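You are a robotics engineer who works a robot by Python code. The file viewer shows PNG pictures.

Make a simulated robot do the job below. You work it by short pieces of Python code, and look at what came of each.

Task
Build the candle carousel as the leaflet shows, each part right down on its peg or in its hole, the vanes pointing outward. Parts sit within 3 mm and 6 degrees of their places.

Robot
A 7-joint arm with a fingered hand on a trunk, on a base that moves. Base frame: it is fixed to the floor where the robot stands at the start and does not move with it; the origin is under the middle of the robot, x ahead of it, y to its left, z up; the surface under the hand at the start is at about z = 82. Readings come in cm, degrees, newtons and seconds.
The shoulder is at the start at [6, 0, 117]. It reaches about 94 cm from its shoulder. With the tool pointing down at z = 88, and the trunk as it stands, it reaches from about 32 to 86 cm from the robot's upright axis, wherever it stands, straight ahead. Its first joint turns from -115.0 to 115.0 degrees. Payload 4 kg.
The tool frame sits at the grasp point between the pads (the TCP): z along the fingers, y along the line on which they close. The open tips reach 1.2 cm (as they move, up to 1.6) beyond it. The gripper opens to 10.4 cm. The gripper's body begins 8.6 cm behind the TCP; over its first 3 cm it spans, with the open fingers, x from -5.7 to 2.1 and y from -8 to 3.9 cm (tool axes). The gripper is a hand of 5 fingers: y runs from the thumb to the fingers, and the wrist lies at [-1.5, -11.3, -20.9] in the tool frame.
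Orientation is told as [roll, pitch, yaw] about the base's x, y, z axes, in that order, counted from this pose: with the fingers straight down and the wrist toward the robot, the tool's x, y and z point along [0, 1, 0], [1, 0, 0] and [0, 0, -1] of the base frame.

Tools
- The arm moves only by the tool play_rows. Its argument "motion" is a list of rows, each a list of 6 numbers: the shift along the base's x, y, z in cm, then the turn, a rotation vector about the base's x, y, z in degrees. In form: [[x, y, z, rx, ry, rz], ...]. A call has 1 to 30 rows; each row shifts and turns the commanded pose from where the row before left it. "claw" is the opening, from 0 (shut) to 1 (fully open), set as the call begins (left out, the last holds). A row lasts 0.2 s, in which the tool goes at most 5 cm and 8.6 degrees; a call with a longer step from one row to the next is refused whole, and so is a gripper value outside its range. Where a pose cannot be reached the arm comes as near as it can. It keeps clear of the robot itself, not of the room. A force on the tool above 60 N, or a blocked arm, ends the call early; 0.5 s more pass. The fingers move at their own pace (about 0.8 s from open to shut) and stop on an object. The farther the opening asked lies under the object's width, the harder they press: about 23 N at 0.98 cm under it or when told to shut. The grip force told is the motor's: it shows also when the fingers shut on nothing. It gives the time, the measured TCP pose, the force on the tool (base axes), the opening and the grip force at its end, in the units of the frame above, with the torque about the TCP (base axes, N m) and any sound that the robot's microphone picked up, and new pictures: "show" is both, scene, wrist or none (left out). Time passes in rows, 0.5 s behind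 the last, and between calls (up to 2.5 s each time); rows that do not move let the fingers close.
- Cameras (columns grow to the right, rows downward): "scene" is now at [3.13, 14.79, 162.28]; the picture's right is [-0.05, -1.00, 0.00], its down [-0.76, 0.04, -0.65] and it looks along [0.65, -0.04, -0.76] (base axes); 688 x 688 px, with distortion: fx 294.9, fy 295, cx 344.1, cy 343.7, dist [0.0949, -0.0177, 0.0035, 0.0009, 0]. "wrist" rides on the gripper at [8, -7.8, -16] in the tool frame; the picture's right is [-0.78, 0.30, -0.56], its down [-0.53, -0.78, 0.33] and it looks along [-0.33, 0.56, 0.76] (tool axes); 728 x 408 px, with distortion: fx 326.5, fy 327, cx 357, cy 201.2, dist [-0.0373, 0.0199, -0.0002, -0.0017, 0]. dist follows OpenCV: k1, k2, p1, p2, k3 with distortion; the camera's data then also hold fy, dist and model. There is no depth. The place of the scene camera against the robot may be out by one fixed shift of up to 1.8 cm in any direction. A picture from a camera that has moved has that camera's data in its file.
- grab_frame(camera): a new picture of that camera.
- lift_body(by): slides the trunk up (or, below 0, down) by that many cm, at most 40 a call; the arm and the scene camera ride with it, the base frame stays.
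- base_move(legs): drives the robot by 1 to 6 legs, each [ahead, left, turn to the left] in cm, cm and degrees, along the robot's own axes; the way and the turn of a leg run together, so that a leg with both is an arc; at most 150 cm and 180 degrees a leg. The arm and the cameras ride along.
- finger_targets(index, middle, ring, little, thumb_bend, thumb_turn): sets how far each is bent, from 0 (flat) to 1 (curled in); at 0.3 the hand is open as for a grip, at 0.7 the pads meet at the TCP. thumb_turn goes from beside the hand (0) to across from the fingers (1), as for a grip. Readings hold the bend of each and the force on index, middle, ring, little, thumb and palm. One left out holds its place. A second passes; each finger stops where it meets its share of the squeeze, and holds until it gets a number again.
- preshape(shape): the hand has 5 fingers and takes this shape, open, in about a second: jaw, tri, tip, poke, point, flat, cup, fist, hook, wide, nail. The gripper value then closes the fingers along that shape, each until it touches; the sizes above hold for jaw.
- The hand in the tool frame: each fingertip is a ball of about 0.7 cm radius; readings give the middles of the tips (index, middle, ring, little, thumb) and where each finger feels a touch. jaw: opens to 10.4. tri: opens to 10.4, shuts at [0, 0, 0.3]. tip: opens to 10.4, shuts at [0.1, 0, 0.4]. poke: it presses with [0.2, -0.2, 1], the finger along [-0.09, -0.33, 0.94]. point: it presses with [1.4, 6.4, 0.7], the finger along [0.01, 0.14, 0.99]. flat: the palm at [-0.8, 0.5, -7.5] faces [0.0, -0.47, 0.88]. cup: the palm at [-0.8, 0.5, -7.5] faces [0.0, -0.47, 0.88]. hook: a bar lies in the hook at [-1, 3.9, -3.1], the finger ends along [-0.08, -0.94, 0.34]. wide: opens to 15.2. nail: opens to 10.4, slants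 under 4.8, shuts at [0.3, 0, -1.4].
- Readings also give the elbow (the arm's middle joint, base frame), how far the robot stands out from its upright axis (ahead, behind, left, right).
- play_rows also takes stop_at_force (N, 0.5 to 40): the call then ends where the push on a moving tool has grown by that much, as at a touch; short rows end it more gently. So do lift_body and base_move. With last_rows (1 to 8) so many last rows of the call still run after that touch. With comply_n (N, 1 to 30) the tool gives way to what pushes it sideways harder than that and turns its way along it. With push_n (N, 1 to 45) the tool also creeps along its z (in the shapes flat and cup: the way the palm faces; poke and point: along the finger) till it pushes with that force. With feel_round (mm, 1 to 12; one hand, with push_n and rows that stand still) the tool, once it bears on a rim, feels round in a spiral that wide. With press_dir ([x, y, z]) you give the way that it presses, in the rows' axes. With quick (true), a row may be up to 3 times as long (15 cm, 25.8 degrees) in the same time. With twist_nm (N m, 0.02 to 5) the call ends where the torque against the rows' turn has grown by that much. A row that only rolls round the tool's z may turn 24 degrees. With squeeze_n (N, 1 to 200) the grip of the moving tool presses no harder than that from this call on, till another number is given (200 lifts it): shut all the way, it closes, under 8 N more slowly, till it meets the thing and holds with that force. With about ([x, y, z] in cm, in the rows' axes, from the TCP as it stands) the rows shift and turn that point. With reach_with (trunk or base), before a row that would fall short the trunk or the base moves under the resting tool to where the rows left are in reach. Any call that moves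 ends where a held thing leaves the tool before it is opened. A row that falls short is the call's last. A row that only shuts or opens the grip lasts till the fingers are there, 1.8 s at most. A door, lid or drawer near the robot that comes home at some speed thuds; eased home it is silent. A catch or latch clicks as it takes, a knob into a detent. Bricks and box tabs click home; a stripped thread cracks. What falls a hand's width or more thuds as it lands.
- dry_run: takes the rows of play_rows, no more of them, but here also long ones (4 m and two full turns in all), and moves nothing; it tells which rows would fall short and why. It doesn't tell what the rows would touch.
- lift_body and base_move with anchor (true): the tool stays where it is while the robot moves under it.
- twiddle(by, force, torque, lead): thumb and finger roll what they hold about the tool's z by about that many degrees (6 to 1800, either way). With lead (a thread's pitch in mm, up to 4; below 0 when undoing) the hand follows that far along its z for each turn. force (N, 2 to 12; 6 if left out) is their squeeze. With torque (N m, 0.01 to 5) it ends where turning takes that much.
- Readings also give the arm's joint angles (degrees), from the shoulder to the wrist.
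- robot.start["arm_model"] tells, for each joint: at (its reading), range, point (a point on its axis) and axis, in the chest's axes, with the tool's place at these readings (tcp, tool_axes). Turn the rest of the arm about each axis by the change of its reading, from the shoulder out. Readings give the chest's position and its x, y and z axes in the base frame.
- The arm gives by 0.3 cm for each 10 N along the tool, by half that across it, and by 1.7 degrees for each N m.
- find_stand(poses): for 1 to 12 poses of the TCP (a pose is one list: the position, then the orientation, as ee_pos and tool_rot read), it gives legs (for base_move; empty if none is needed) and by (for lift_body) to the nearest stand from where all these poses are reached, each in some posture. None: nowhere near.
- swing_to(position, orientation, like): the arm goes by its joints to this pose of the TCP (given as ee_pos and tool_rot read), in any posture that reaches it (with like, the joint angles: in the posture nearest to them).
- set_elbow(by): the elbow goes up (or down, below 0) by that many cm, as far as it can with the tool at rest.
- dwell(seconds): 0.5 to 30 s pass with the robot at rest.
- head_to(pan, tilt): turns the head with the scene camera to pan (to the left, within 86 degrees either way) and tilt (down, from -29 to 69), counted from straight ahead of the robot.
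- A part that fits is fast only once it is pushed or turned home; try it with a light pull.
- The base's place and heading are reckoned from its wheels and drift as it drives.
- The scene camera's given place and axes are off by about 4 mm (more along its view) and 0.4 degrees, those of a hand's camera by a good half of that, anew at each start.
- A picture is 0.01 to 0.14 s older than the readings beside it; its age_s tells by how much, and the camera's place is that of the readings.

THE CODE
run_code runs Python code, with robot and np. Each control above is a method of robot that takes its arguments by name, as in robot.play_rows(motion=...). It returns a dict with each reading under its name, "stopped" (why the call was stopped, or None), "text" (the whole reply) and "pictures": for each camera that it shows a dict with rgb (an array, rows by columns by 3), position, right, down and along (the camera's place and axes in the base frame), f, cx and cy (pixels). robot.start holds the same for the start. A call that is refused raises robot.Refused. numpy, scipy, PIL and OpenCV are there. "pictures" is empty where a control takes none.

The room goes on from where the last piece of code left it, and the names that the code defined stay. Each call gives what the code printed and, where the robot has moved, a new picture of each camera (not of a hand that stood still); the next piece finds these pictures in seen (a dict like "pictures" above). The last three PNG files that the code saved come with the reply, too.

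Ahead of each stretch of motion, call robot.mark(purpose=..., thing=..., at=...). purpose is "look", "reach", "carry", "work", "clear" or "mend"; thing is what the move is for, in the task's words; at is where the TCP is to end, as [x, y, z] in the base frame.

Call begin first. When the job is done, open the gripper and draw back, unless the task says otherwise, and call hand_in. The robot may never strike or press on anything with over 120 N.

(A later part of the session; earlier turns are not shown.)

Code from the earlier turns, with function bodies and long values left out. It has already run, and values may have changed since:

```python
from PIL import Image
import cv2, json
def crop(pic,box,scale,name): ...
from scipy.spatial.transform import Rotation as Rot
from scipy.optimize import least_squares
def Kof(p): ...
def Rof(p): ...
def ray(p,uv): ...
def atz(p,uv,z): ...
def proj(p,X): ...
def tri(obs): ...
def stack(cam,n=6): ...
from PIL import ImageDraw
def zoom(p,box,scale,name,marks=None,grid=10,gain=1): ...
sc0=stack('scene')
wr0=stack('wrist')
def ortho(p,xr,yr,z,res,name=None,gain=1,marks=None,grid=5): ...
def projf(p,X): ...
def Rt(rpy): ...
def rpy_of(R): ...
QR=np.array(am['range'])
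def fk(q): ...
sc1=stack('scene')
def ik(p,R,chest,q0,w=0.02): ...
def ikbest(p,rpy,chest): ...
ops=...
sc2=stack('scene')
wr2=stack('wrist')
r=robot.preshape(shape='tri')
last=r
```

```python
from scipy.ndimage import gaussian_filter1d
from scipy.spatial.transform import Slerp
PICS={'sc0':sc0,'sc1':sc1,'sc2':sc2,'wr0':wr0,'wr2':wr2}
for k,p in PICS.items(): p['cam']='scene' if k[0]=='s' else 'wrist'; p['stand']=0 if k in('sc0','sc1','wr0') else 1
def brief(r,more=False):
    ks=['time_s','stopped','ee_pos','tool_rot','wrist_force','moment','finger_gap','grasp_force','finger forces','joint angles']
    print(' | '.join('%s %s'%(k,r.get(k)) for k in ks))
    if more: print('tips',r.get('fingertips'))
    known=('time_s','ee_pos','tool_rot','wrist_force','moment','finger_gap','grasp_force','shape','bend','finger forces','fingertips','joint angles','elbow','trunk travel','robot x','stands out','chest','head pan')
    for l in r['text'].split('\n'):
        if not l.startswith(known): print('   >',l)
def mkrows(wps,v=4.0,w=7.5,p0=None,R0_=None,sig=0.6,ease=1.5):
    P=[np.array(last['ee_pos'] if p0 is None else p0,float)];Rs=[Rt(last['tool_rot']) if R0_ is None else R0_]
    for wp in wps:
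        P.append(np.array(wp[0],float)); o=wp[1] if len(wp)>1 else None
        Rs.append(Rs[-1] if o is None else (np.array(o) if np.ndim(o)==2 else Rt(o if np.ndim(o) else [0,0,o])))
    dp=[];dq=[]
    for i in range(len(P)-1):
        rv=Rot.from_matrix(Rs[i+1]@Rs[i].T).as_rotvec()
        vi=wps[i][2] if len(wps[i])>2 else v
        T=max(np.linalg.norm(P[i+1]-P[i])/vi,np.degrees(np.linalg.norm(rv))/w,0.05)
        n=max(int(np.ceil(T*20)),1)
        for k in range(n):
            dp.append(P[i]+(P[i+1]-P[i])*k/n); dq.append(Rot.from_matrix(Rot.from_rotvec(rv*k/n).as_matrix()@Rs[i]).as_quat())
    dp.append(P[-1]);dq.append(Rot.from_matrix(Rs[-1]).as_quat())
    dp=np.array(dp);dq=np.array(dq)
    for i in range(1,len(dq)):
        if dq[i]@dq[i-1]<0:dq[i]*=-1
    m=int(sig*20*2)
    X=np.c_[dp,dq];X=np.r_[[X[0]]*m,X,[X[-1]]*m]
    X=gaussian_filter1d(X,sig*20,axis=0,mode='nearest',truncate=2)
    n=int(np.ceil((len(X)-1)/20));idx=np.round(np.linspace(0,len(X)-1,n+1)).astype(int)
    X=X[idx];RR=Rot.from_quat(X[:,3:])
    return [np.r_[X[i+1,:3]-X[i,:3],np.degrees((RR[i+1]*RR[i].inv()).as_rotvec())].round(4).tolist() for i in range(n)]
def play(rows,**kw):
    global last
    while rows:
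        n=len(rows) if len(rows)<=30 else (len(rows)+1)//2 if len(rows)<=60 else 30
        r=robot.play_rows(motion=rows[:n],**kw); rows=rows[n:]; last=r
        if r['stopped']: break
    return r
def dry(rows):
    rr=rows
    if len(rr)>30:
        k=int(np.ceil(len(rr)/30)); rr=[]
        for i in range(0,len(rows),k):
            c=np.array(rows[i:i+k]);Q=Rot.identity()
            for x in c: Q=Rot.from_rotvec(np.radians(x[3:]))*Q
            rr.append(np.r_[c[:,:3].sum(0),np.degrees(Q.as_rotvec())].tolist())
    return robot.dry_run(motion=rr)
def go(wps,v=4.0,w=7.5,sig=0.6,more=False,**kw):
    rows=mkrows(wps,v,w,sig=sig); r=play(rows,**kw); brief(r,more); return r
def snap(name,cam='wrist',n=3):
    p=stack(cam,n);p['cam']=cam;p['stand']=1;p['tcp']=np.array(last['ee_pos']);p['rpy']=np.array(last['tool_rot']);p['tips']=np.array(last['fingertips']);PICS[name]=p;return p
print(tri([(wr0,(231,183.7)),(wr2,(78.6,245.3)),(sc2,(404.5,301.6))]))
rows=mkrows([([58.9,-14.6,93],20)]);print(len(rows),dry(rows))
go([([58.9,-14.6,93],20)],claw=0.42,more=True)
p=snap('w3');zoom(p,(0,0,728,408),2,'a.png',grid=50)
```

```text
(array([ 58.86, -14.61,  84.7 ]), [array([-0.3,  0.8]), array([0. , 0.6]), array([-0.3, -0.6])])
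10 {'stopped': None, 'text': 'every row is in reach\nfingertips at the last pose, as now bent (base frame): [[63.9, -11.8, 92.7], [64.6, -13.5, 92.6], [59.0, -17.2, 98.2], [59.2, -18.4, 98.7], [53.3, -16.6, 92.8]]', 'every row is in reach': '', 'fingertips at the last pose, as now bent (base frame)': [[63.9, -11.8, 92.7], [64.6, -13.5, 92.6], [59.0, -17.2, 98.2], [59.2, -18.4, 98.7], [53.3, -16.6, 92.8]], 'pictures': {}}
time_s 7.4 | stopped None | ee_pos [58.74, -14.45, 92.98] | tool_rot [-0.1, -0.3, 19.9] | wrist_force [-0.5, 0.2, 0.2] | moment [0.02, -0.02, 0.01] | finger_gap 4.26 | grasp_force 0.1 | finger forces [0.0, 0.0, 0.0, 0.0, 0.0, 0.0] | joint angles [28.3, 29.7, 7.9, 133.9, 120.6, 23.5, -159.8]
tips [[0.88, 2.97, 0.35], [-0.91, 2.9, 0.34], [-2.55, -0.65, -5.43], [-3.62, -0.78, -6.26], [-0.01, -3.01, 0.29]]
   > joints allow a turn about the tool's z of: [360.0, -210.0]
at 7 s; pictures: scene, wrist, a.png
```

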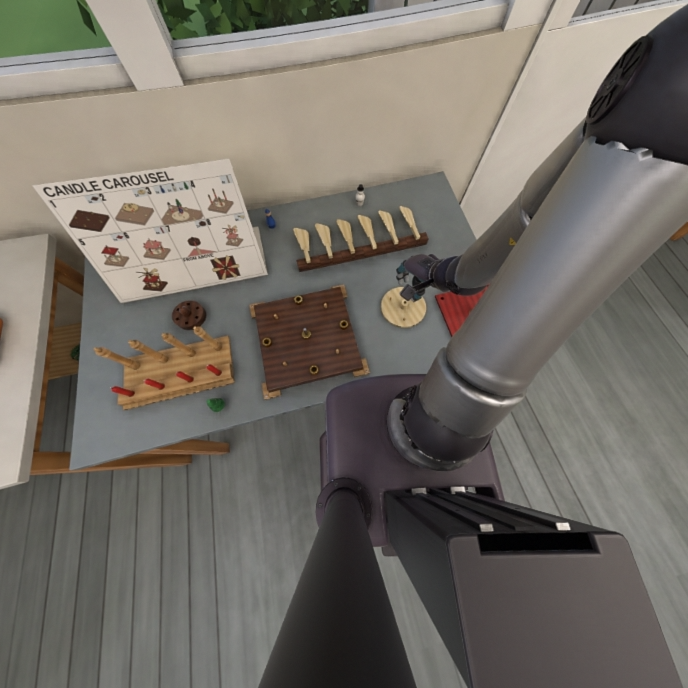

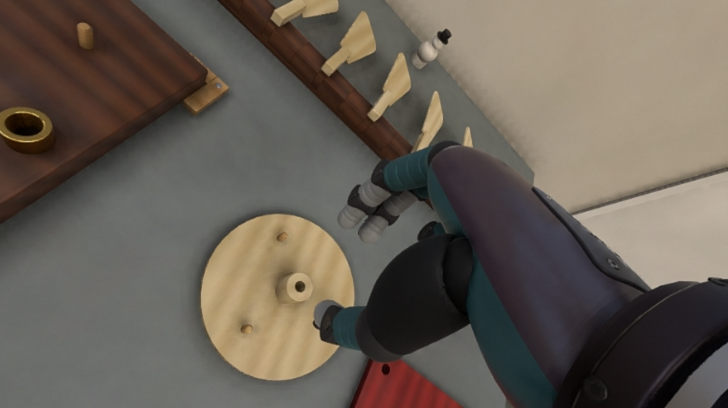

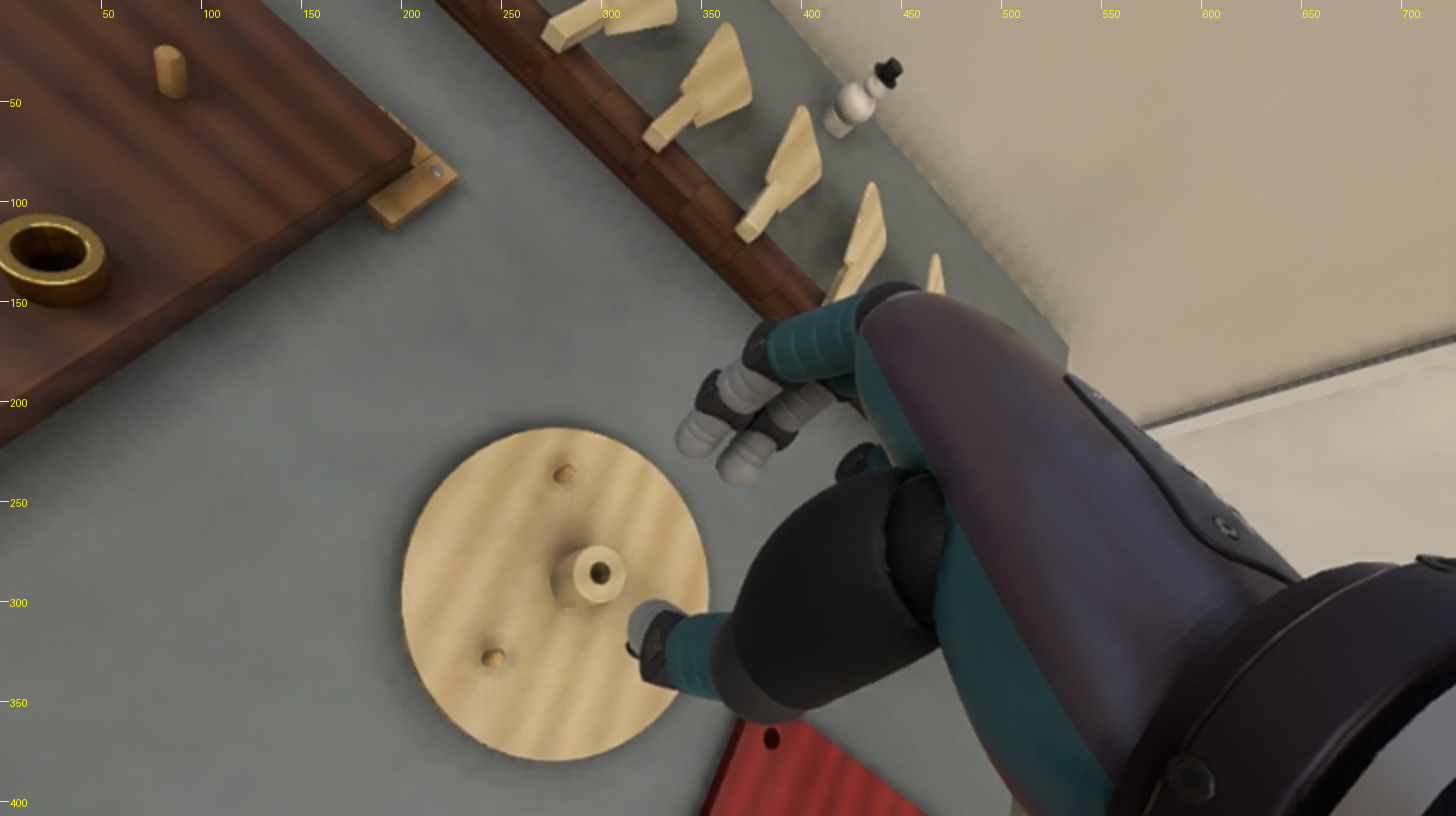

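```python
from scipy.ndimage import map_coordinates, gaussian_filter
# nominal hand-eye
Ts=[];Rs_=[]
for k in ('wr0','wr2','w3'):
    p=PICS[k];R=Rt(p['rpy']);Ts.append(R.T@(p['position']-p['tcp']));Rs_.append(R.T@Rof(p))
    print(k,Ts[-1].round(3),Rot.from_matrix(Rs_[-1]).as_rotvec(degrees=True).round(3))
def rays(p,uv):
    uv=np.array(uv,float).reshape(-1,1,2)
    n=cv2.undistortPointsIter(uv,Kof(p),np.array(p['dist']),None,None,(3,30,1e-9))[:,0]
    d=np.c_[n,np.ones(len(n))]@Rof(p).T; return d/np.linalg.norm(d,axis=1)[:,None]
def atzs(p,uv,z):
    d=rays(p,uv);o=np.array(p['position']);return o+d*((z-o[2])/d[:,2])[:,None]
def chan(p,ch):
    a=p['rgb'].astype(float)
    if ch=='g': return a.mean(2)
    if ch=='rb': return a[...,0]-a[...,2]
    if ch=='rg': return a[...,0]-a[...,1]
    if ch=='r': return a[...,0]
    if ch=='G': return a[...,1]
    if ch=='b': return a[...,2]
def fitcirc(p,c,r,pol,ch='g',s=2.5,arc=(0,360),fixr=False,it=3,n=72,thr=0.3):
    # pol +1: brighter outside
    I=chan(p,ch);c=np.array(c,float);a=np.radians(np.linspace(arc[0],arc[1],n,endpoint=False));E=np.c_[np.cos(a),np.sin(a),0*a]
    for k in range(it):
        u=projf(p,c+r*E);u2=projf(p,c+(r+0.01)*E);u3=projf(p,c+r*E+0.01*np.c_[-E[:,1],E[:,0],0*a])
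        t=u3-u;t/=np.linalg.norm(t,axis=1)[:,None];N=np.c_[t[:,1],-t[:,0]];N*=np.sign((N*(u2-u)).sum(1))[:,None]
        ss=s if k==0 else min(s,1.8)
        ts=np.arange(-ss-0.6,ss+0.61,0.1);S=u[:,None]+ts[None,:,None]*N[:,None]
        V=map_coordinates(I,[S[...,1],S[...,0]],order=3,mode='nearest')
        G=pol*gaussian_filter1d(V,5,axis=1,order=1,mode='nearest')[:,6:-6];tt=ts[6:-6]
        j=G.argmax(1);g=G.max(1);ok=(j>0)&(j<len(tt)-1)&(g>thr*np.percentile(g,75))&(u[:,0]>2)&(u[:,1]>2)&(u[:,0]<I.shape[1]-3)&(u[:,1]<I.shape[0]-3)
        e=(u+tt[j][:,None]*N)[ok];X=atzs(p,e,c[2]);sc=np.linalg.norm(c-p['position'])/p['f']
        f=lambda x:(np.hypot(X[:,0]-x[0],X[:,1]-x[1])-(r if fixr else x[2]))/sc
        o=least_squares(f,[c[0],c[1],r],loss='cauchy',f_scale=0.3);c[:2]=o.x[:2]
        if not fixr:r=o.x[2]
    return dict(c=c,r=r,uv=projf(p,c)[0],e=e,rms=np.median(np.abs(o.fun)),n=int(ok.sum()))
def sheet(items,name,cell=260,cols=6):
    # items: (pic,center uv,halfwidth,marks,label)
    rows=(len(items)+cols-1)//cols;W=Image.new('RGB',(cell*min(cols,len(items)),cell*rows))
    for i,(p,uv,h,mk,lab) in enumerate(items):
        k=cell/(2*h);M=np.array([[k,0,cell/2-k*uv[0]],[0,k,cell/2-k*uv[1]]])
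        im=Image.fromarray(cv2.warpAffine(p['rgb'],M,(cell,cell),flags=cv2.INTER_CUBIC));d=ImageDraw.Draw(im)
        if mk is not None:
            for m in np.atleast_2d(mk):
                x,y=M@np.r_[m,1];d.ellipse([x-1,y-1,x+1,y+1],fill=(0,255,255))
        d.text((3,3),lab,fill=(255,255,0));W.paste(im,((i%cols)*cell,(i//cols)*cell))
    W.save(name)
OBS=[]  # (pic, point, uv, sigma)
def addobs(k,n,uv,s=0.3):
    global OBS
    OBS=[o for o in OBS if not(o[0]==k and o[1]==n)]+[(k,n,np.array(uv,float),s)]
its=[]
def circobs(k,n,uv,z,r,pol,s=0.25,**kw):
    p=PICS[k];o=fitcirc(p,atz(p,uv,z),r,pol,**kw);addobs(k,n,o['uv'],s)
    its.append((p,o['uv'],max(8,1.5*np.abs(o['e']-o['uv']).max()),np.r_[o['e'],[o['uv']]],k+' '+n));print(k,n,o['c'],'r %.3f rms %.2f n %d'%(o['r'],o['rms'],o['n']));return o
for k,uv in dict(wr0=(231,183.7),wr2=(78.6,245.3),w3=(299.5,286),sc2=(404.5,301.6),sc0=(425.7,366.3),sc1=(431,253)).items(): circobs(k,'dh',uv,84.7,0.42,1)
for k,uv in dict(wr0=(293.3,218),wr2=(181.6,280),w3=(385.3,369),sc2=(441.7,297.8),sc0=(458.7,364.1),sc1=(465.5,250)).items(): circobs(k,'rFL',uv,82.5,0.45,1,ch='r')
for k,uv in dict(wr0=(361,245),wr2=(279,306.3),sc2=(488.4,287),sc0=(498.3,356.1)).items(): circobs(k,'rFR',uv,82.5,0.45,1,ch='r')
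for k,uv in dict(wr0=(271,302),wr2=(131,403),sc2=(460.4,341.7),sc0=(482.9,402.3),sc1=(483.3,287.3)).items(): circobs(k,'rNL',uv,82.5,0.45,1,ch='r')
for k,uv in dict(wr0=(75,137),w3=(24,123.5),sc2=(343.3,323.5),sc0=(372.7,384.3),sc1=(373.5,270.5)).items(): circobs(k,'cR',uv,85.5,0.85,1)
for k,uv in dict(wr0=(18.7,29.3),sc2=(297.8,298.6),sc0=(330.7,363.7),sc1=(330,249.5)).items(): circobs(k,'cF',uv,85.5,0.85,1)
for k,uv in dict(sc2=(266.2,341.2),sc0=(303.3,400),sc1=(302.5,286)).items(): circobs(k,'cL',uv,85.5,0.85,1)
for k,uv in dict(sc2=(313.5,368.7),sc0=(348,425),sc1=(347.5,309.7)).items(): circobs(k,'cN',uv,85.5,0.85,1)
sheet(its,'a.png',cell=200,cols=8);its=[]
```

```text
wr0 [  8.14  -7.84 -16.01] [-38.56  38.49 143.59]
wr2 [  8.1   -7.75 -15.92] [-38.57  38.63 143.66]
w3 [  7.92  -7.78 -15.98] [-38.48  38.29 143.68]
wr0 dh [ 58.97 -14.58  84.7 ] r 0.409 rms 0.01 n 72
wr2 dh [ 58.92 -14.58  84.7 ] r 0.434 rms 0.01 n 72
w3 dh [ 58.9  -15.14  84.7 ] r 0.435 rms 0.09 n 72
sc2 dh [ 58.58 -14.69  84.7 ] r 0.350 rms 0.10 n 72
sc0 dh [ 58.7  -14.77  84.7 ] r 0.379 rms 0.10 n 72
code11:27: RuntimeWarning: invalid value encountered in divide
  t=u3-u;t/=np.linalg.norm(t,axis=1)[:,None];N=np.c_[t[:,1],-t[:,0]];N*=np.sign((N*(u2-u)).sum(1))[:,None]
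Traceback (most recent call last):
  File "code11", line 55, in circobs
    p=PICS[k];o=fitcirc(p,atz(p,uv,z),r,pol,**kw);addobs(k,n,o['uv'],s)
                ~~~~~~~^^^^^^^^^^^^^^^^^^^^^^^^^^
  File "code11", line 33, in fitcirc
    e=(u+tt[j][:,None]*N)[ok];X=atzs(p,e,c[2]);sc=np.linalg.norm(c-p['position'])/p['f']
                                ~~~~^^^^^^^^^^
  File "code11", line 13, in atzs
    d=rays(p,uv);o=np.array(p['position']);return o+d*((z-o[2])/d[:,2])[:,None]
  File "code11", line 10, in rays
    n=cv2.undistortPointsIter(uv,Kof(p),np.array(p['dist']),None,None,(3,30,1e-9))[:,0]
      ~~~~~~~~~~~~~~~~~~~~~~~^^^^^^^^^^^^^^^^^^^^^^^^^^^^^^^^^^^^^^^^^^^^^^^^^^^^^
cv2.error: OpenCV(4.12.0) /io/opencv/modules/calib3d/src/undistort.dispatch.cpp:347: error: (-215:Assertion failed) CV_IS_MAT(_src) && CV_IS_MAT(_dst) && (_src->rows == 1 || _src->cols == 1) && (_dst->rows == 1 || _dst->cols == 1) && _src->cols + _src->rows - 1 == _dst->rows + _dst->cols - 1 && (CV_MAT_TYPE(_src->type) == CV_32FC2 || CV_MAT_TYPE(_src->type) == CV_64FC2) && (CV_MAT_TYPE(_dst->type) == CV_32FC2 || CV_MAT_TYPE(_dst->type) == CV_64FC2) in function 'cvUndistortPointsInternal'
at 7 s; pictures: none, as the robot has not moved
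```

```python
def circobs(k,n,uv,z,r,pol,s=0.25,quiet=False,**kw):
    p=PICS[k]
    c=atz(p,uv,z) if len(uv)==2 else np.array(uv,float)
    try: o=fitcirc(p,c,r,pol,**kw)
    except Exception as e: print(k,n,'failed');return None
    if abs(o['r']-r)>0.3*r: print(k,n,'bad r',o['r']);return None
    addobs(k,n,o['uv'],s)
    its.append((p,o['uv'],max(8,1.5*np.abs(o['e']-o['uv']).max()),np.r_[o['e'][::2],[o['uv']]],k+' '+n))
    if not quiet: print(k,n,o['c'],'r %.3f rms %.2f n %d'%(o['r'],o['rms'],o['n']))
    return o
def many(n,d,z,r,pol,**kw):
    for k,uv in d.items():
        o=circobs(k,n,uv,z,r,pol,**kw)
        if k=='sc0' and o: circobs('sc1',n,o['c'],z,r,pol,**kw)
its=[]
many('dh',dict(wr0=(231,183.7),wr2=(78.6,245.3),w3=(299.5,286),sc2=(404.5,301.6),sc0=(425.7,366.3)),84.7,0.42,1)
many('rFL',dict(wr0=(293.3,218),wr2=(181.6,280),w3=(385.3,369),sc2=(441.7,297.8),sc0=(458.7,364.1)),82.5,0.45,1,ch='r')
many('rFR',dict(wr0=(361,245),wr2=(279,306.3),sc2=(488.4,287),sc0=(498.3,356.1)),82.5,0.45,1,ch='r')
many('rNL',dict(wr0=(271,302),wr2=(131,403),sc2=(460.4,341.7),sc0=(482.9,402.3)),82.5,0.45,1,ch='r')
many('cR',dict(wr0=(75,137),w3=(24,123.5),sc2=(343.3,323.5),sc0=(372.7,384.3)),85.5,0.85,1)
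many('cF',dict(wr0=(18.7,29.3),sc2=(297.8,298.6),sc0=(330.7,363.7)),85.5,0.85,1)
many('cL',dict(sc2=(266.2,341.2),sc0=(303.3,400)),85.5,0.85,1)
many('cN',dict(sc2=(313.5,368.7),sc0=(348,425)),85.5,0.85,1)
sheet(its,'a.png',cell=200,cols=8);its=[]
```

```text
wr0 dh [ 58.97 -14.58  84.7 ] r 0.409 rms 0.01 n 72
wr2 dh [ 58.92 -14.58  84.7 ] r 0.434 rms 0.01 n 72
w3 dh [ 58.9  -15.14  84.7 ] r 0.435 rms 0.09 n 72
sc2 dh [ 58.58 -14.69  84.7 ] r 0.350 rms 0.10 n 72
sc0 dh [ 58.7  -14.77  84.7 ] r 0.379 rms 0.10 n 72
sc1 dh [ 58.63 -14.43  84.7 ] r 0.379 rms 0.04 n 72
wr0 rFL [ 60.74 -26.34  82.5 ] r 0.445 rms 0.05 n 72
wr2 rFL [ 60.76 -26.41  82.5 ] r 0.474 rms 0.04 n 72
w3 rFL [ 60.67 -26.92  82.5 ] r 0.469 rms 0.08 n 72
sc2 rFL [ 60.47 -26.27  82.5 ] r 0.415 rms 0.01 n 72
sc0 rFL [ 60.6  -26.46  82.5 ] r 0.444 rms 0.00 n 72
sc1 rFL [ 60.48 -26.03  82.5 ] r 0.441 rms 0.03 n 72
wr0 rFR [ 63.44 -40.62  82.5 ] r 0.397 rms 0.09 n 72
wr2 rFR [ 63.46 -40.65  82.5 ] r 0.455 rms 0.01 n 72
sc2 rFR [ 63.33 -40.32  82.5 ] r 0.431 rms 0.01 n 72
sc0 rFR [ 63.43 -40.51  82.5 ] r 0.459 rms 0.08 n 72
sc1 rFR [ 63.37 -40.06  82.5 ] r 0.412 rms 0.05 n 72
wr0 rNL [ 46.44 -29.07  82.5 ] r 0.460 rms 0.07 n 72
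wr2 rNL [ 46.46 -29.13  82.5 ] r 0.490 rms 0.06 n 43
sc2 rNL [ 46.38 -29.01  82.5 ] r 0.405 rms 0.01 n 72
sc0 rNL [ 46.44 -29.11  82.5 ] r 0.427 rms 0.01 n 72
sc1 rNL [ 46.4  -28.77  82.5 ] r 0.397 rms 0.09 n 72
wr0 cR [52.77  3.79 85.5 ] r 0.724 rms 0.06 n 72
w3 cR [52.58  3.53 85.5 ] r 0.759 rms 0.07 n 72
sc2 cR [52.25  3.23 85.5 ] r 0.631 rms 0.01 n 72
sc0 cR [52.38  3.21 85.5 ] r 0.602 rms 0.12 n 72
sc1 cR [52.32  3.51 85.5 ] r 0.622 rms 0.09 n 72
wr0 cF [61.51 16.68 85.5 ] r 0.726 rms 0.07 n 72
sc2 cF [60.71 15.86 85.5 ] r 0.621 rms 0.01 n 72
sc0 cF [60.86 15.89 85.5 ] r 0.599 rms 0.00 n 72
sc1 cF [60.85 16.17 85.5 ] r 0.649 rms 0.11 n 72
sc2 cL [48.03 24.27 85.5 ] r 0.662 rms 0.00 n 72
sc0 cL [48.13 24.35 85.5 ] r 0.627 rms 0.10 n 72
sc1 cL [48.07 24.62 85.5 ] r 0.631 rms 0.10 n 72
sc2 cN [39.58 11.65 85.5 ] r 0.664 rms 0.10 n 72
sc0 cN [39.66 11.71 85.5 ] r 0.620 rms 0.01 n 72
sc1 cN [39.62 11.98 85.5 ] r 0.609 rms 0.10 n 72
at 7 s; pictures: a.png
```

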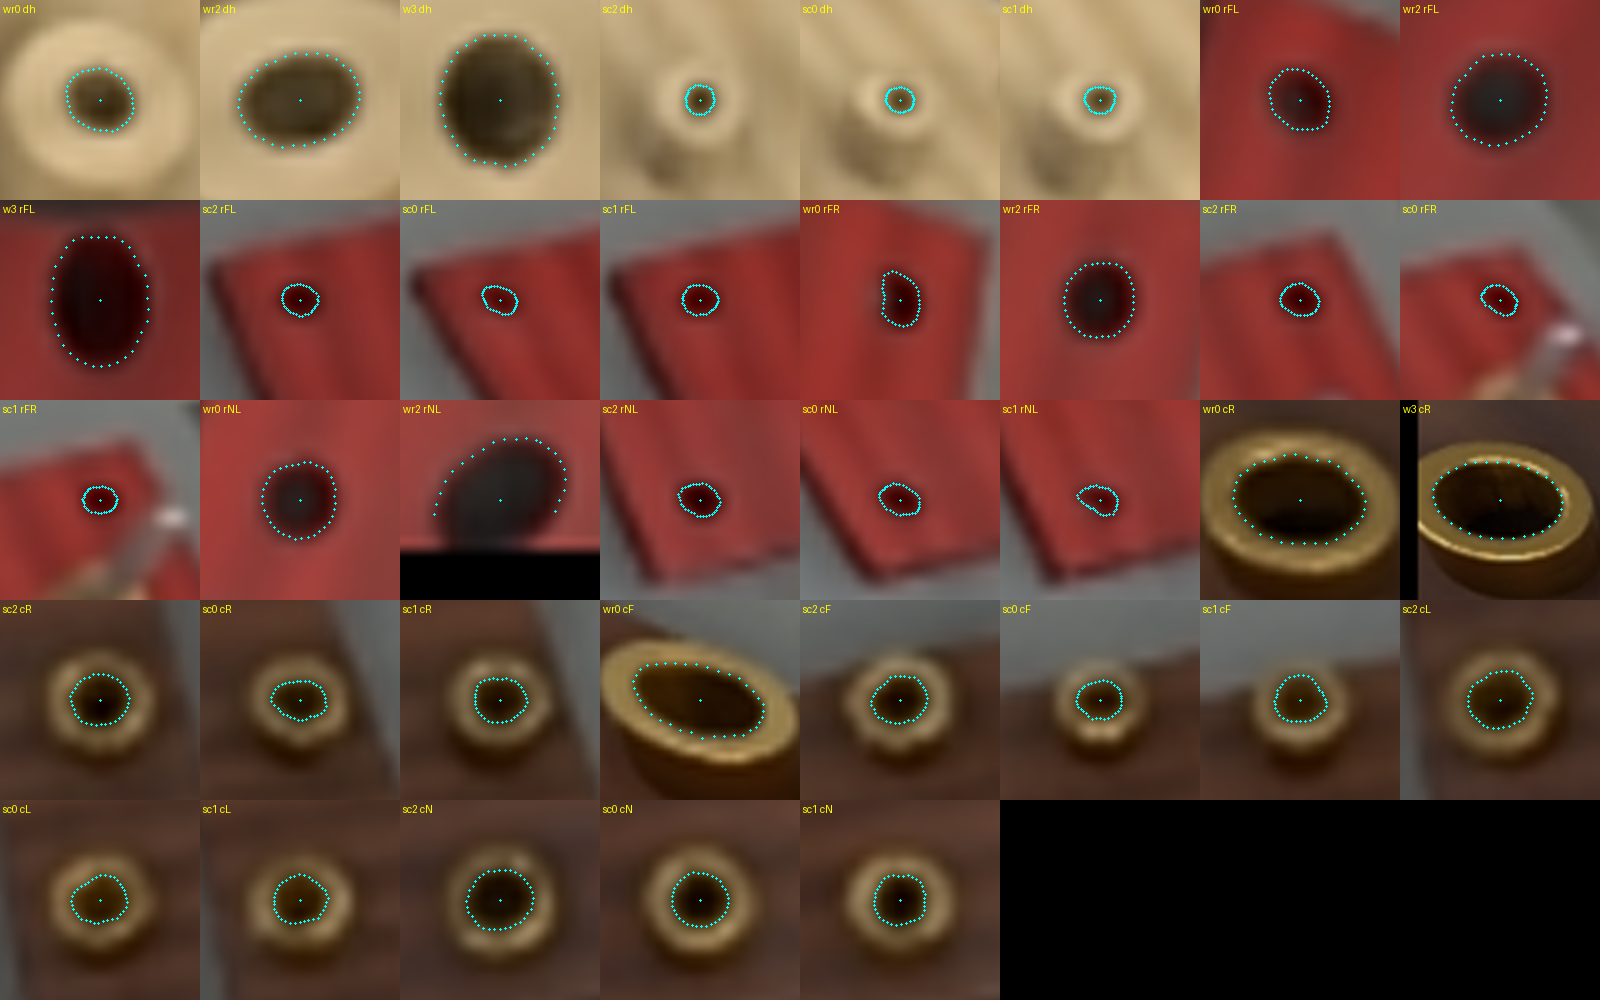

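```python
snap('sc3','scene',4)
P3=PICS['sc3'];print(P3['position'],sc2['position'],P3['right']-sc2['right'],P3['along']-sc2['along'])
for n,z,r in (('cR',85.5,.65),('cF',85.5,.65),('cL',85.5,.65),('cN',85.5,.65)):
    uv=[o[2] for o in OBS if o[0]=='sc2' and o[1]==n][0]; o=circobs('sc3',n,uv,z,r,1); print(uv,o['uv'])
its=[]
addobs('wr0','tc',(394.5,84.7),0.7);addobs('wr2','tc',(347,98.5),0.7);addobs('w3','tc',(533.5,173.5),0.9);addobs('sc0','tc',(441.5,272.8),0.7);addobs('sc2','tc',(442.5,171),0.7)
addobs('wr0','scrFR',(149.8,88.5),0.4);addobs('w3','scrFR',(218,85.3),0.4)
addobs('wr0','rpin',(352.3,259.6),0.5);addobs('wr2','rpin',(236.8,349),0.5);addobs('sc2','rpin',(491,296.3),0.5);addobs('sc0','rpin',(503.5,359.3),0.5)
CAL=dict(w=np.zeros(6),s=np.zeros(9),st=np.zeros(3),pp={});PTS={}
def corr(p,cal=None,k=None):
    cal=cal or CAL
    R=Rof(p);t=np.array(p['position'],float)
    c=cal['w'] if p['cam']=='wrist' else cal['s']
    t=t+R@c[:3];R=R@Rot.from_rotvec(np.radians(c[3:6])).as_matrix()
    if p['cam']=='scene': t=t+c[6:9]
    if k in cal['pp']:
        e=cal['pp'][k];t=t+e[:3];R=Rot.from_rotvec(np.radians(e[3:])).as_matrix()@R
    if p['stand']==0:
        Z=Rot.from_euler('z',cal['st'][2],degrees=True).as_matrix();t=Z@t+np.r_[cal['st'][:2],0];R=Z@R
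    q=dict(p);q['position']=t;q['right'],q['down'],q['along']=R.T;return q
def C(k): return corr(PICS[k],CAL,k)
CONS=[]
def BA(pps=(0.03,0.04),verbose=True):
    names=sorted({o[1] for o in OBS});ks=sorted({o[0] for o in OBS})
    names=[n for n in names if sum(o[1]==n for o in OBS)>1]
    for n in names:
        if n not in PTS: PTS[n]=tri([(C(o[0]),o[2]) for o in OBS if o[1]==n])[0]
    by={k:[o for o in OBS if o[0]==k and o[1] in names] for k in ks};ks=[k for k in ks if by[k]]
    x0=np.r_[CAL['w'],CAL['s'],CAL['st'],np.concatenate([CAL['pp'].get(k,np.zeros(6)) for k in ks]),np.concatenate([PTS[n] for n in names])]
    def un(x):
        cal=dict(w=x[:6],s=x[6:15],st=x[15:18],pp={k:x[18+6*i:24+6*i] for i,k in enumerate(ks)})
        m=18+6*len(ks);return cal,{n:x[m+3*i:m+3*i+3] for i,n in enumerate(names)}
    def f(x,raw=False):
        cal,pts=un(x);res=[];out={}
        for k in ks:
            q=corr(PICS[k],cal,k);e=projf(q,np.array([pts[o[1]] for o in by[k]]))-np.array([o[2] for o in by[k]])
            out[k]=e;e=(e/np.array([o[3] for o in by[k]])[:,None]).ravel()
            res.append(np.sign(e)*np.sqrt(2*4*(np.sqrt(1+e*e/4)-1)))
            res.append(cal['pp'][k]/np.repeat(pps,3))
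        res+= [cal['w']/np.array([.2,.2,.3,.25,.25,.25]),cal['s']/np.array([.4,.4,.6,.4,.4,.4,.9,.9,.9]),cal['st']/np.array([.5,.5,.4])]
        for c in CONS: res.append(np.atleast_1d(c(pts)))
        return out if raw else np.concatenate(res)
    o=least_squares(f,x0,x_scale='jac',max_nfev=25);cal,pts=un(o.x);CAL.update(cal);PTS.update(pts)
    cov=np.linalg.pinv(o.jac.T@o.jac);sd=np.sqrt(np.diag(cov));cs,ps=un(sd)
    print('cost',round(o.cost,1),'nres',len(o.fun),'npar',len(o.x));print('w',cal['w'],'+-',cs['w']);print('s',cal['s'],'st',cal['st'])
    if verbose:
        for n in names: print(' ',n,pts[n],'+-',ps[n])
        for k,e in f(o.x,True).items(): print(' ',k,cal['pp'][k],' '.join('%s(%.1f,%.1f)'%(b[1],*a) for a,b in zip(e,by[k]) if np.abs(a).max()>0.35))
    return ps
CONS=[lambda P:np.array([P['rFL'][2]-P['rFR'][2],P['rFL'][2]-P['rNL'][2],P['cR'][2]-P['cF'][2],P['cR'][2]-P['cL'][2],P['cR'][2]-P['cN'][2]])/0.02]
_=BA()
```

```text
[ 17.33   4.79 159.66] [ 17.28   4.76 159.66] [0. 0. 0.] [-0. -0. -0.]
sc3 cR [52.27  3.21 85.5 ] r 0.628 rms 0.01 n 72
[343.38 323.38] [343.46 323.43]
sc3 cF [60.73 15.86 85.5 ] r 0.630 rms 0.00 n 72
[297.84 298.6 ] [297.88 298.61]
sc3 cL [48.03 24.29 85.5 ] r 0.651 rms 0.01 n 72
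[266.12 341.05] [266.07 341.16]
sc3 cN [39.57 11.63 85.5 ] r 0.663 rms 0.00 n 72
[313.48 368.82] [313.57 368.98]
cost 7.0 nres 169 npar 93
w [ 0.09 -0.03  0.28 -0.11  0.17 -0.25] +- [0.18 0.17 0.26 0.15 0.13 0.12]
s [ 0.03 -0.02 -0.24 -0.33  0.08  0.39  0.84 -0.2   0.73] st [ 0.14 -0.19  0.  ]
  cF [61.18 15.44 86.19] +- [0.23 0.2  0.28]
  cL [48.58 23.98 86.19] +- [0.22 0.2  0.28]
  cN [40.04 11.38 86.19] +- [0.2  0.18 0.28]
  cR [52.67  2.85 86.19] +- [0.21 0.17 0.28]
  dh [ 58.89 -15.16  85.25] +- [0.23 0.17 0.29]
  rFL [ 60.75 -26.81  82.91] +- [0.24 0.18 0.29]
  rFR [ 63.48 -40.92  82.91] +- [0.25 0.2  0.3 ]
  rNL [ 46.63 -29.52  82.91] +- [0.22 0.17 0.3 ]
  rpin [ 55.1  -35.28  92.58] +- [0.23 0.19 0.33]
  scrFR [66.92  2.72 82.35] +- [0.43 0.31 0.63]
  tc [111.83 -35.51  81.74] +- [0.6  0.31 0.46]
  sc0 [ 0.    0.   -0.    0.01  0.    0.02] 
  sc1 [-0.01 -0.   -0.   -0.01  0.02 -0.01] 
  sc2 [ 0.   -0.    0.01 -0.01 -0.01 -0.01] 
  sc3 [ 0.   -0.    0.   -0.   -0.01 -0.  ] 
  w3 [ 0.    0.01  0.    0.01 -0.01  0.01] tc(0.0,-0.7)
  wr0 [ 0.01 -0.   -0.    0.   -0.01 -0.01] 
  wr2 [-0.01 -0.01 -0.   -0.01  0.02 -0.  ]
at 7 s; pictures: none, as the robot has not moved
```

```python
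def fc(k,c,r,pol,**kw):
    p=C(k) if isinstance(k,str) else k
    o=fitcirc(p,c,r,pol,**kw);its.append((p,o['uv'],max(8,1.3*np.abs(o['e']-o['uv']).max()),np.r_[o['e'][::2],[o['uv']]],k if isinstance(k,str) else ''))
    print(k if isinstance(k,str) else '',o['c'],'r %.3f rms %.2f n %d'%(o['r'],o['rms'],o['n']));return o
its=[]
for k in ('wr0','wr2','w3','sc2'):
    for z in (82.6,83.0): fc(k,[58.89,-15.16,z],6.5,-1,ch='rb',s=5)
fc('w3',[58.89,-15.16,85.25],1.05,-1,s=2)
sheet(its,'a.png',cell=400,cols=5);its=[]
for a,b,c in (((215.5,163.5),(64.5,215.7),(283.5,235.5)),((210.7,208.5),(45.7,281),(247.5,328.5))):
    print(tri([(C('wr0'),a),(C('wr2'),b),(C('w3'),c)]))
print(atz(C('wr2'),(124.8,251.5),83.6))
zoom(PICS['w3'],(220,210,360,350),8,'b.png')
```

```text
wr0 [ 58.96 -15.16  82.6 ] r 6.661 rms 0.11 n 72
wr0 [ 58.77 -15.16  83.  ] r 6.608 rms 0.12 n 72
wr2 [ 58.93 -15.11  82.6 ] r 6.634 rms 0.07 n 67
wr2 [ 58.87 -15.19  83.  ] r 6.581 rms 0.07 n 67
w3 [ 58.97 -15.21  82.6 ] r 6.660 rms 0.12 n 66
w3 [ 58.81 -15.13  83.  ] r 6.558 rms 0.12 n 66
sc2 [ 58.94 -15.17  82.6 ] r 6.689 rms 0.09 n 72
sc2 [ 58.73 -15.06  83.  ] r 6.656 rms 0.10 n 72
w3 [ 58.85 -15.16  85.25] r 1.076 rms 0.10 n 66
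(array([ 61.41, -11.56,  83.55]), [array([ 0.3, -0.3]), array([0. , 0.1]), array([-0.7,  0.3])])
(array([ 54.49, -14.79,  83.68]), [array([0.2, 0. ]), array([-0.1, -0.1]), array([-0.3,  0. ])])
[ 60.75 -19.15  83.6 ]
at 7 s; pictures: a.png, b.png
```

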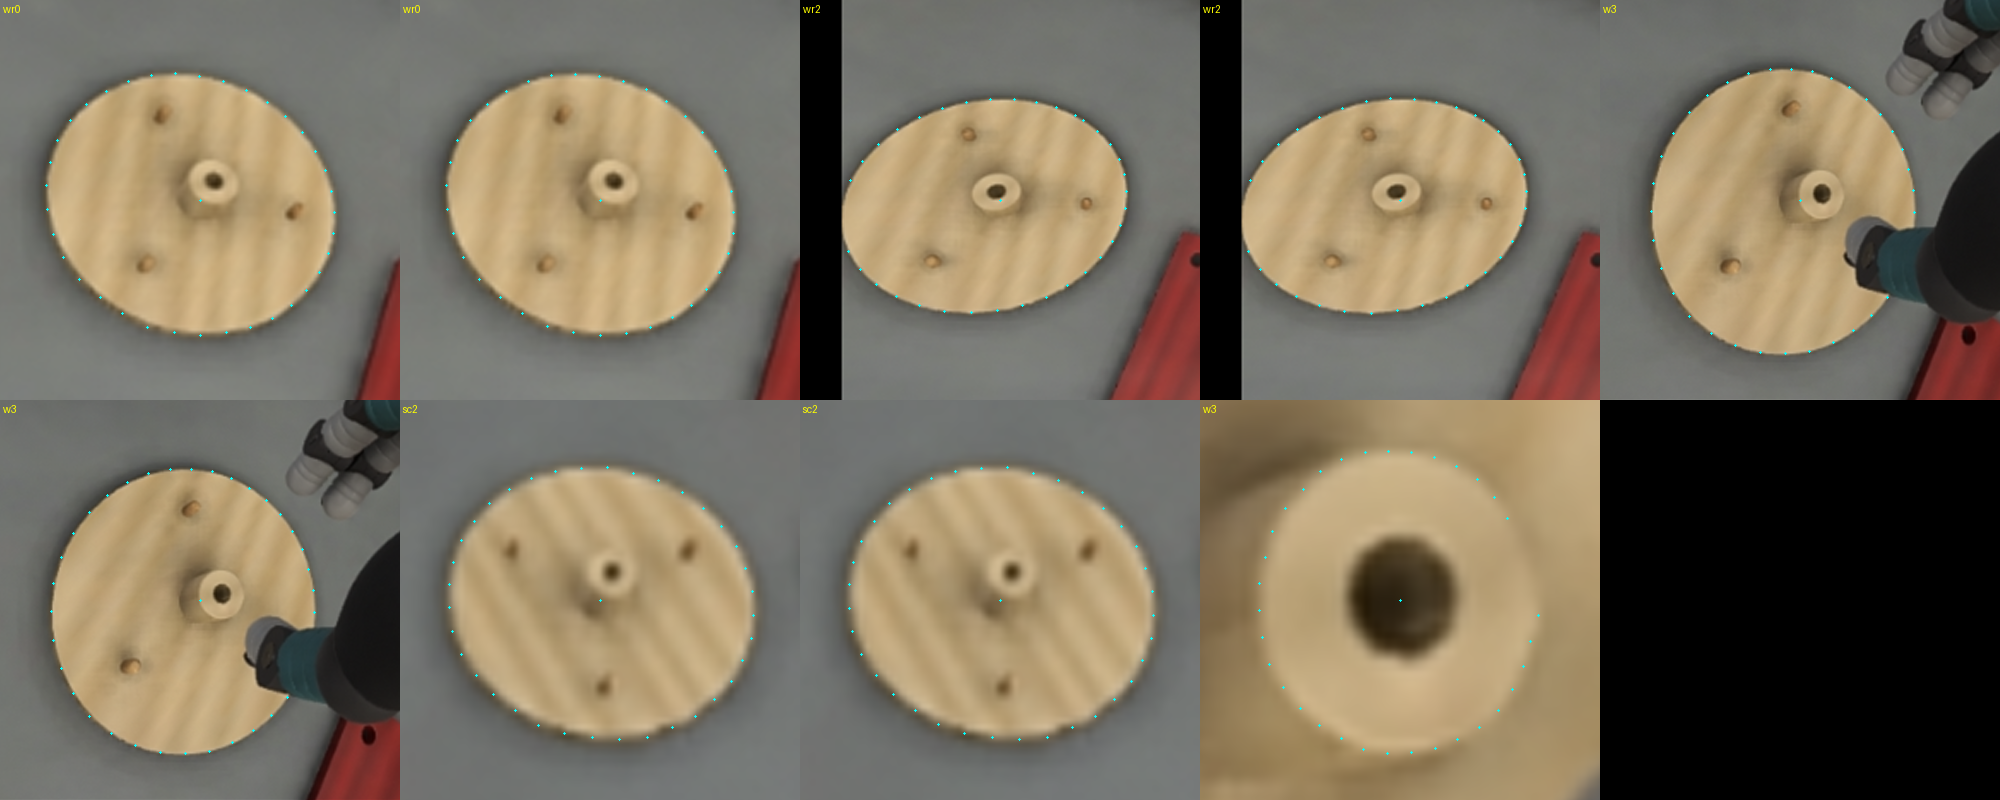

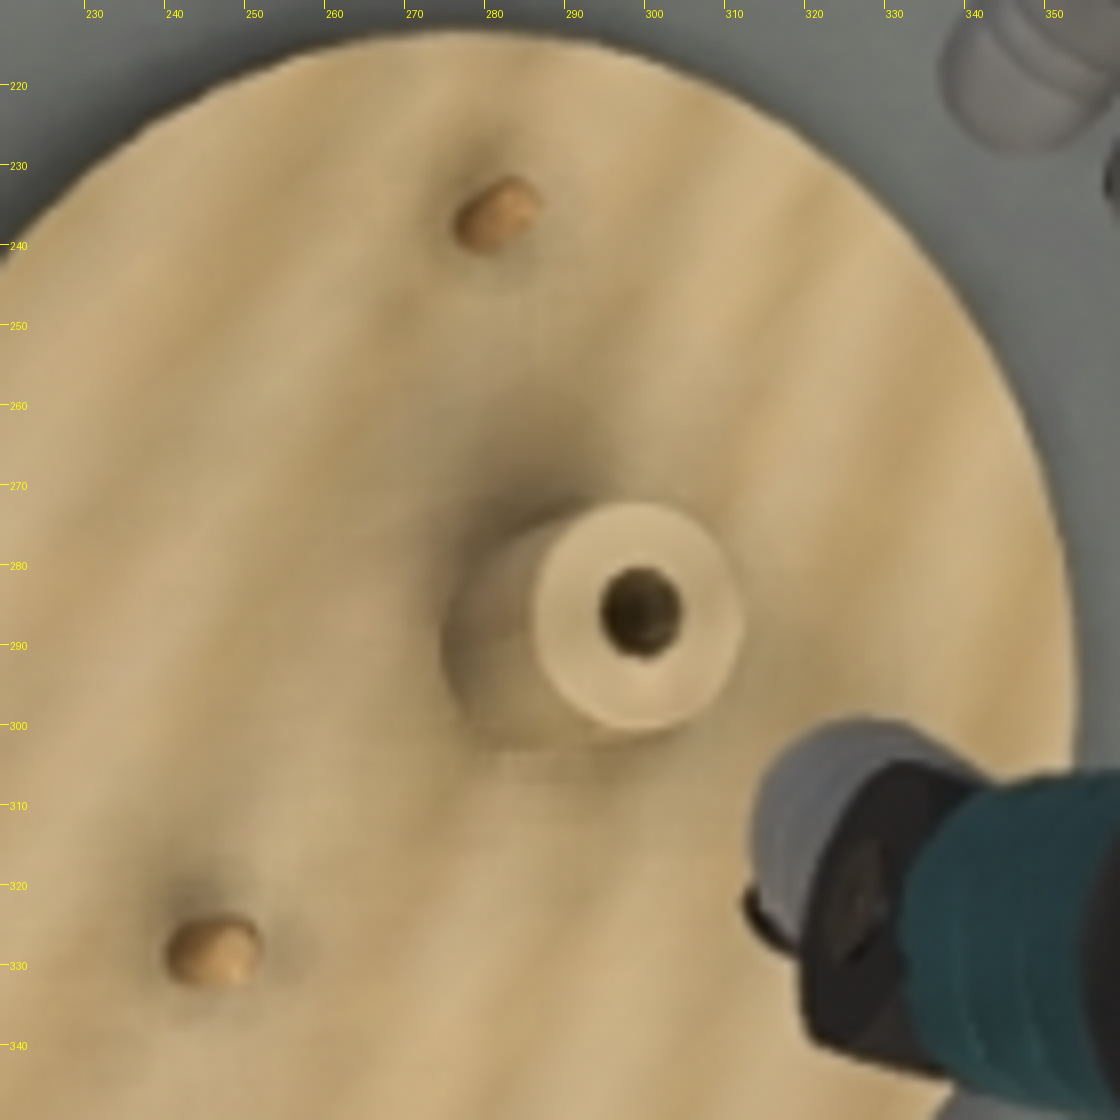

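```python
def rect_leaf(p,cs,W=1680,H=1188):
    n=cv2.undistortPointsIter(np.array(cs,float).reshape(-1,1,2),Kof(p),np.array(p['dist']),None,None,(3,30,1e-9))[:,0]
    Hm=cv2.getPerspectiveTransform(np.float32([[0,0],[W,0],[W,H],[0,H]]),np.float32(n))
    U,V=np.meshgrid(np.arange(W),np.arange(H));q=np.stack([U,V,np.ones_like(U)],-1)@Hm.T;q=q/q[...,2:]
    uv,_=cv2.projectPoints(q.reshape(-1,3),np.zeros(3),np.zeros(3),Kof(p),np.array(p['dist']));uv=uv.reshape(H,W,2).astype(np.float32)
    return cv2.remap(p['rgb'],uv[...,0],uv[...,1],cv2.INTER_LANCZOS4)
L1=rect_leaf(sc1,[(96.5,131.8),(271.7,108.3),(298.6,229),(165.7,253.5)])
L2=rect_leaf(sc2,[(33.5,185),(228.7,158),(267.2,274),(120.3,302.3)])
Image.fromarray(L1).save('a.png');Image.fromarray(L2).save('b.png')
for nm,a,b in (('TR',(271.7,108.3),(228.7,158)),('BR',(298.6,229),(267.2,274)),('BL',(165.7,253.5),(120.3,302.3)),('TL',(96.5,131.8),(33.5,185))): print(nm,tri([(C('sc1'),a),(C('sc2'),b)]))
```

```text
TR (array([ 87.03,  28.22, 108.43]), [array([-0.1, -0.1]), array([0.1, 0.1])])
BR (array([72.63, 25.45, 82.29]), [array([0.1, 0.1]), array([-0.1, -0.1])])
BL (array([64.59, 66.41, 82.4 ]), [array([-0.1, -0. ]), array([0.1, 0. ])])
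TL (array([ 80.3 ,  70.09, 107.41]), [array([0.4, 0.4]), array([-0.5, -0.3])])
at 7 s; pictures: a.png, b.png
```

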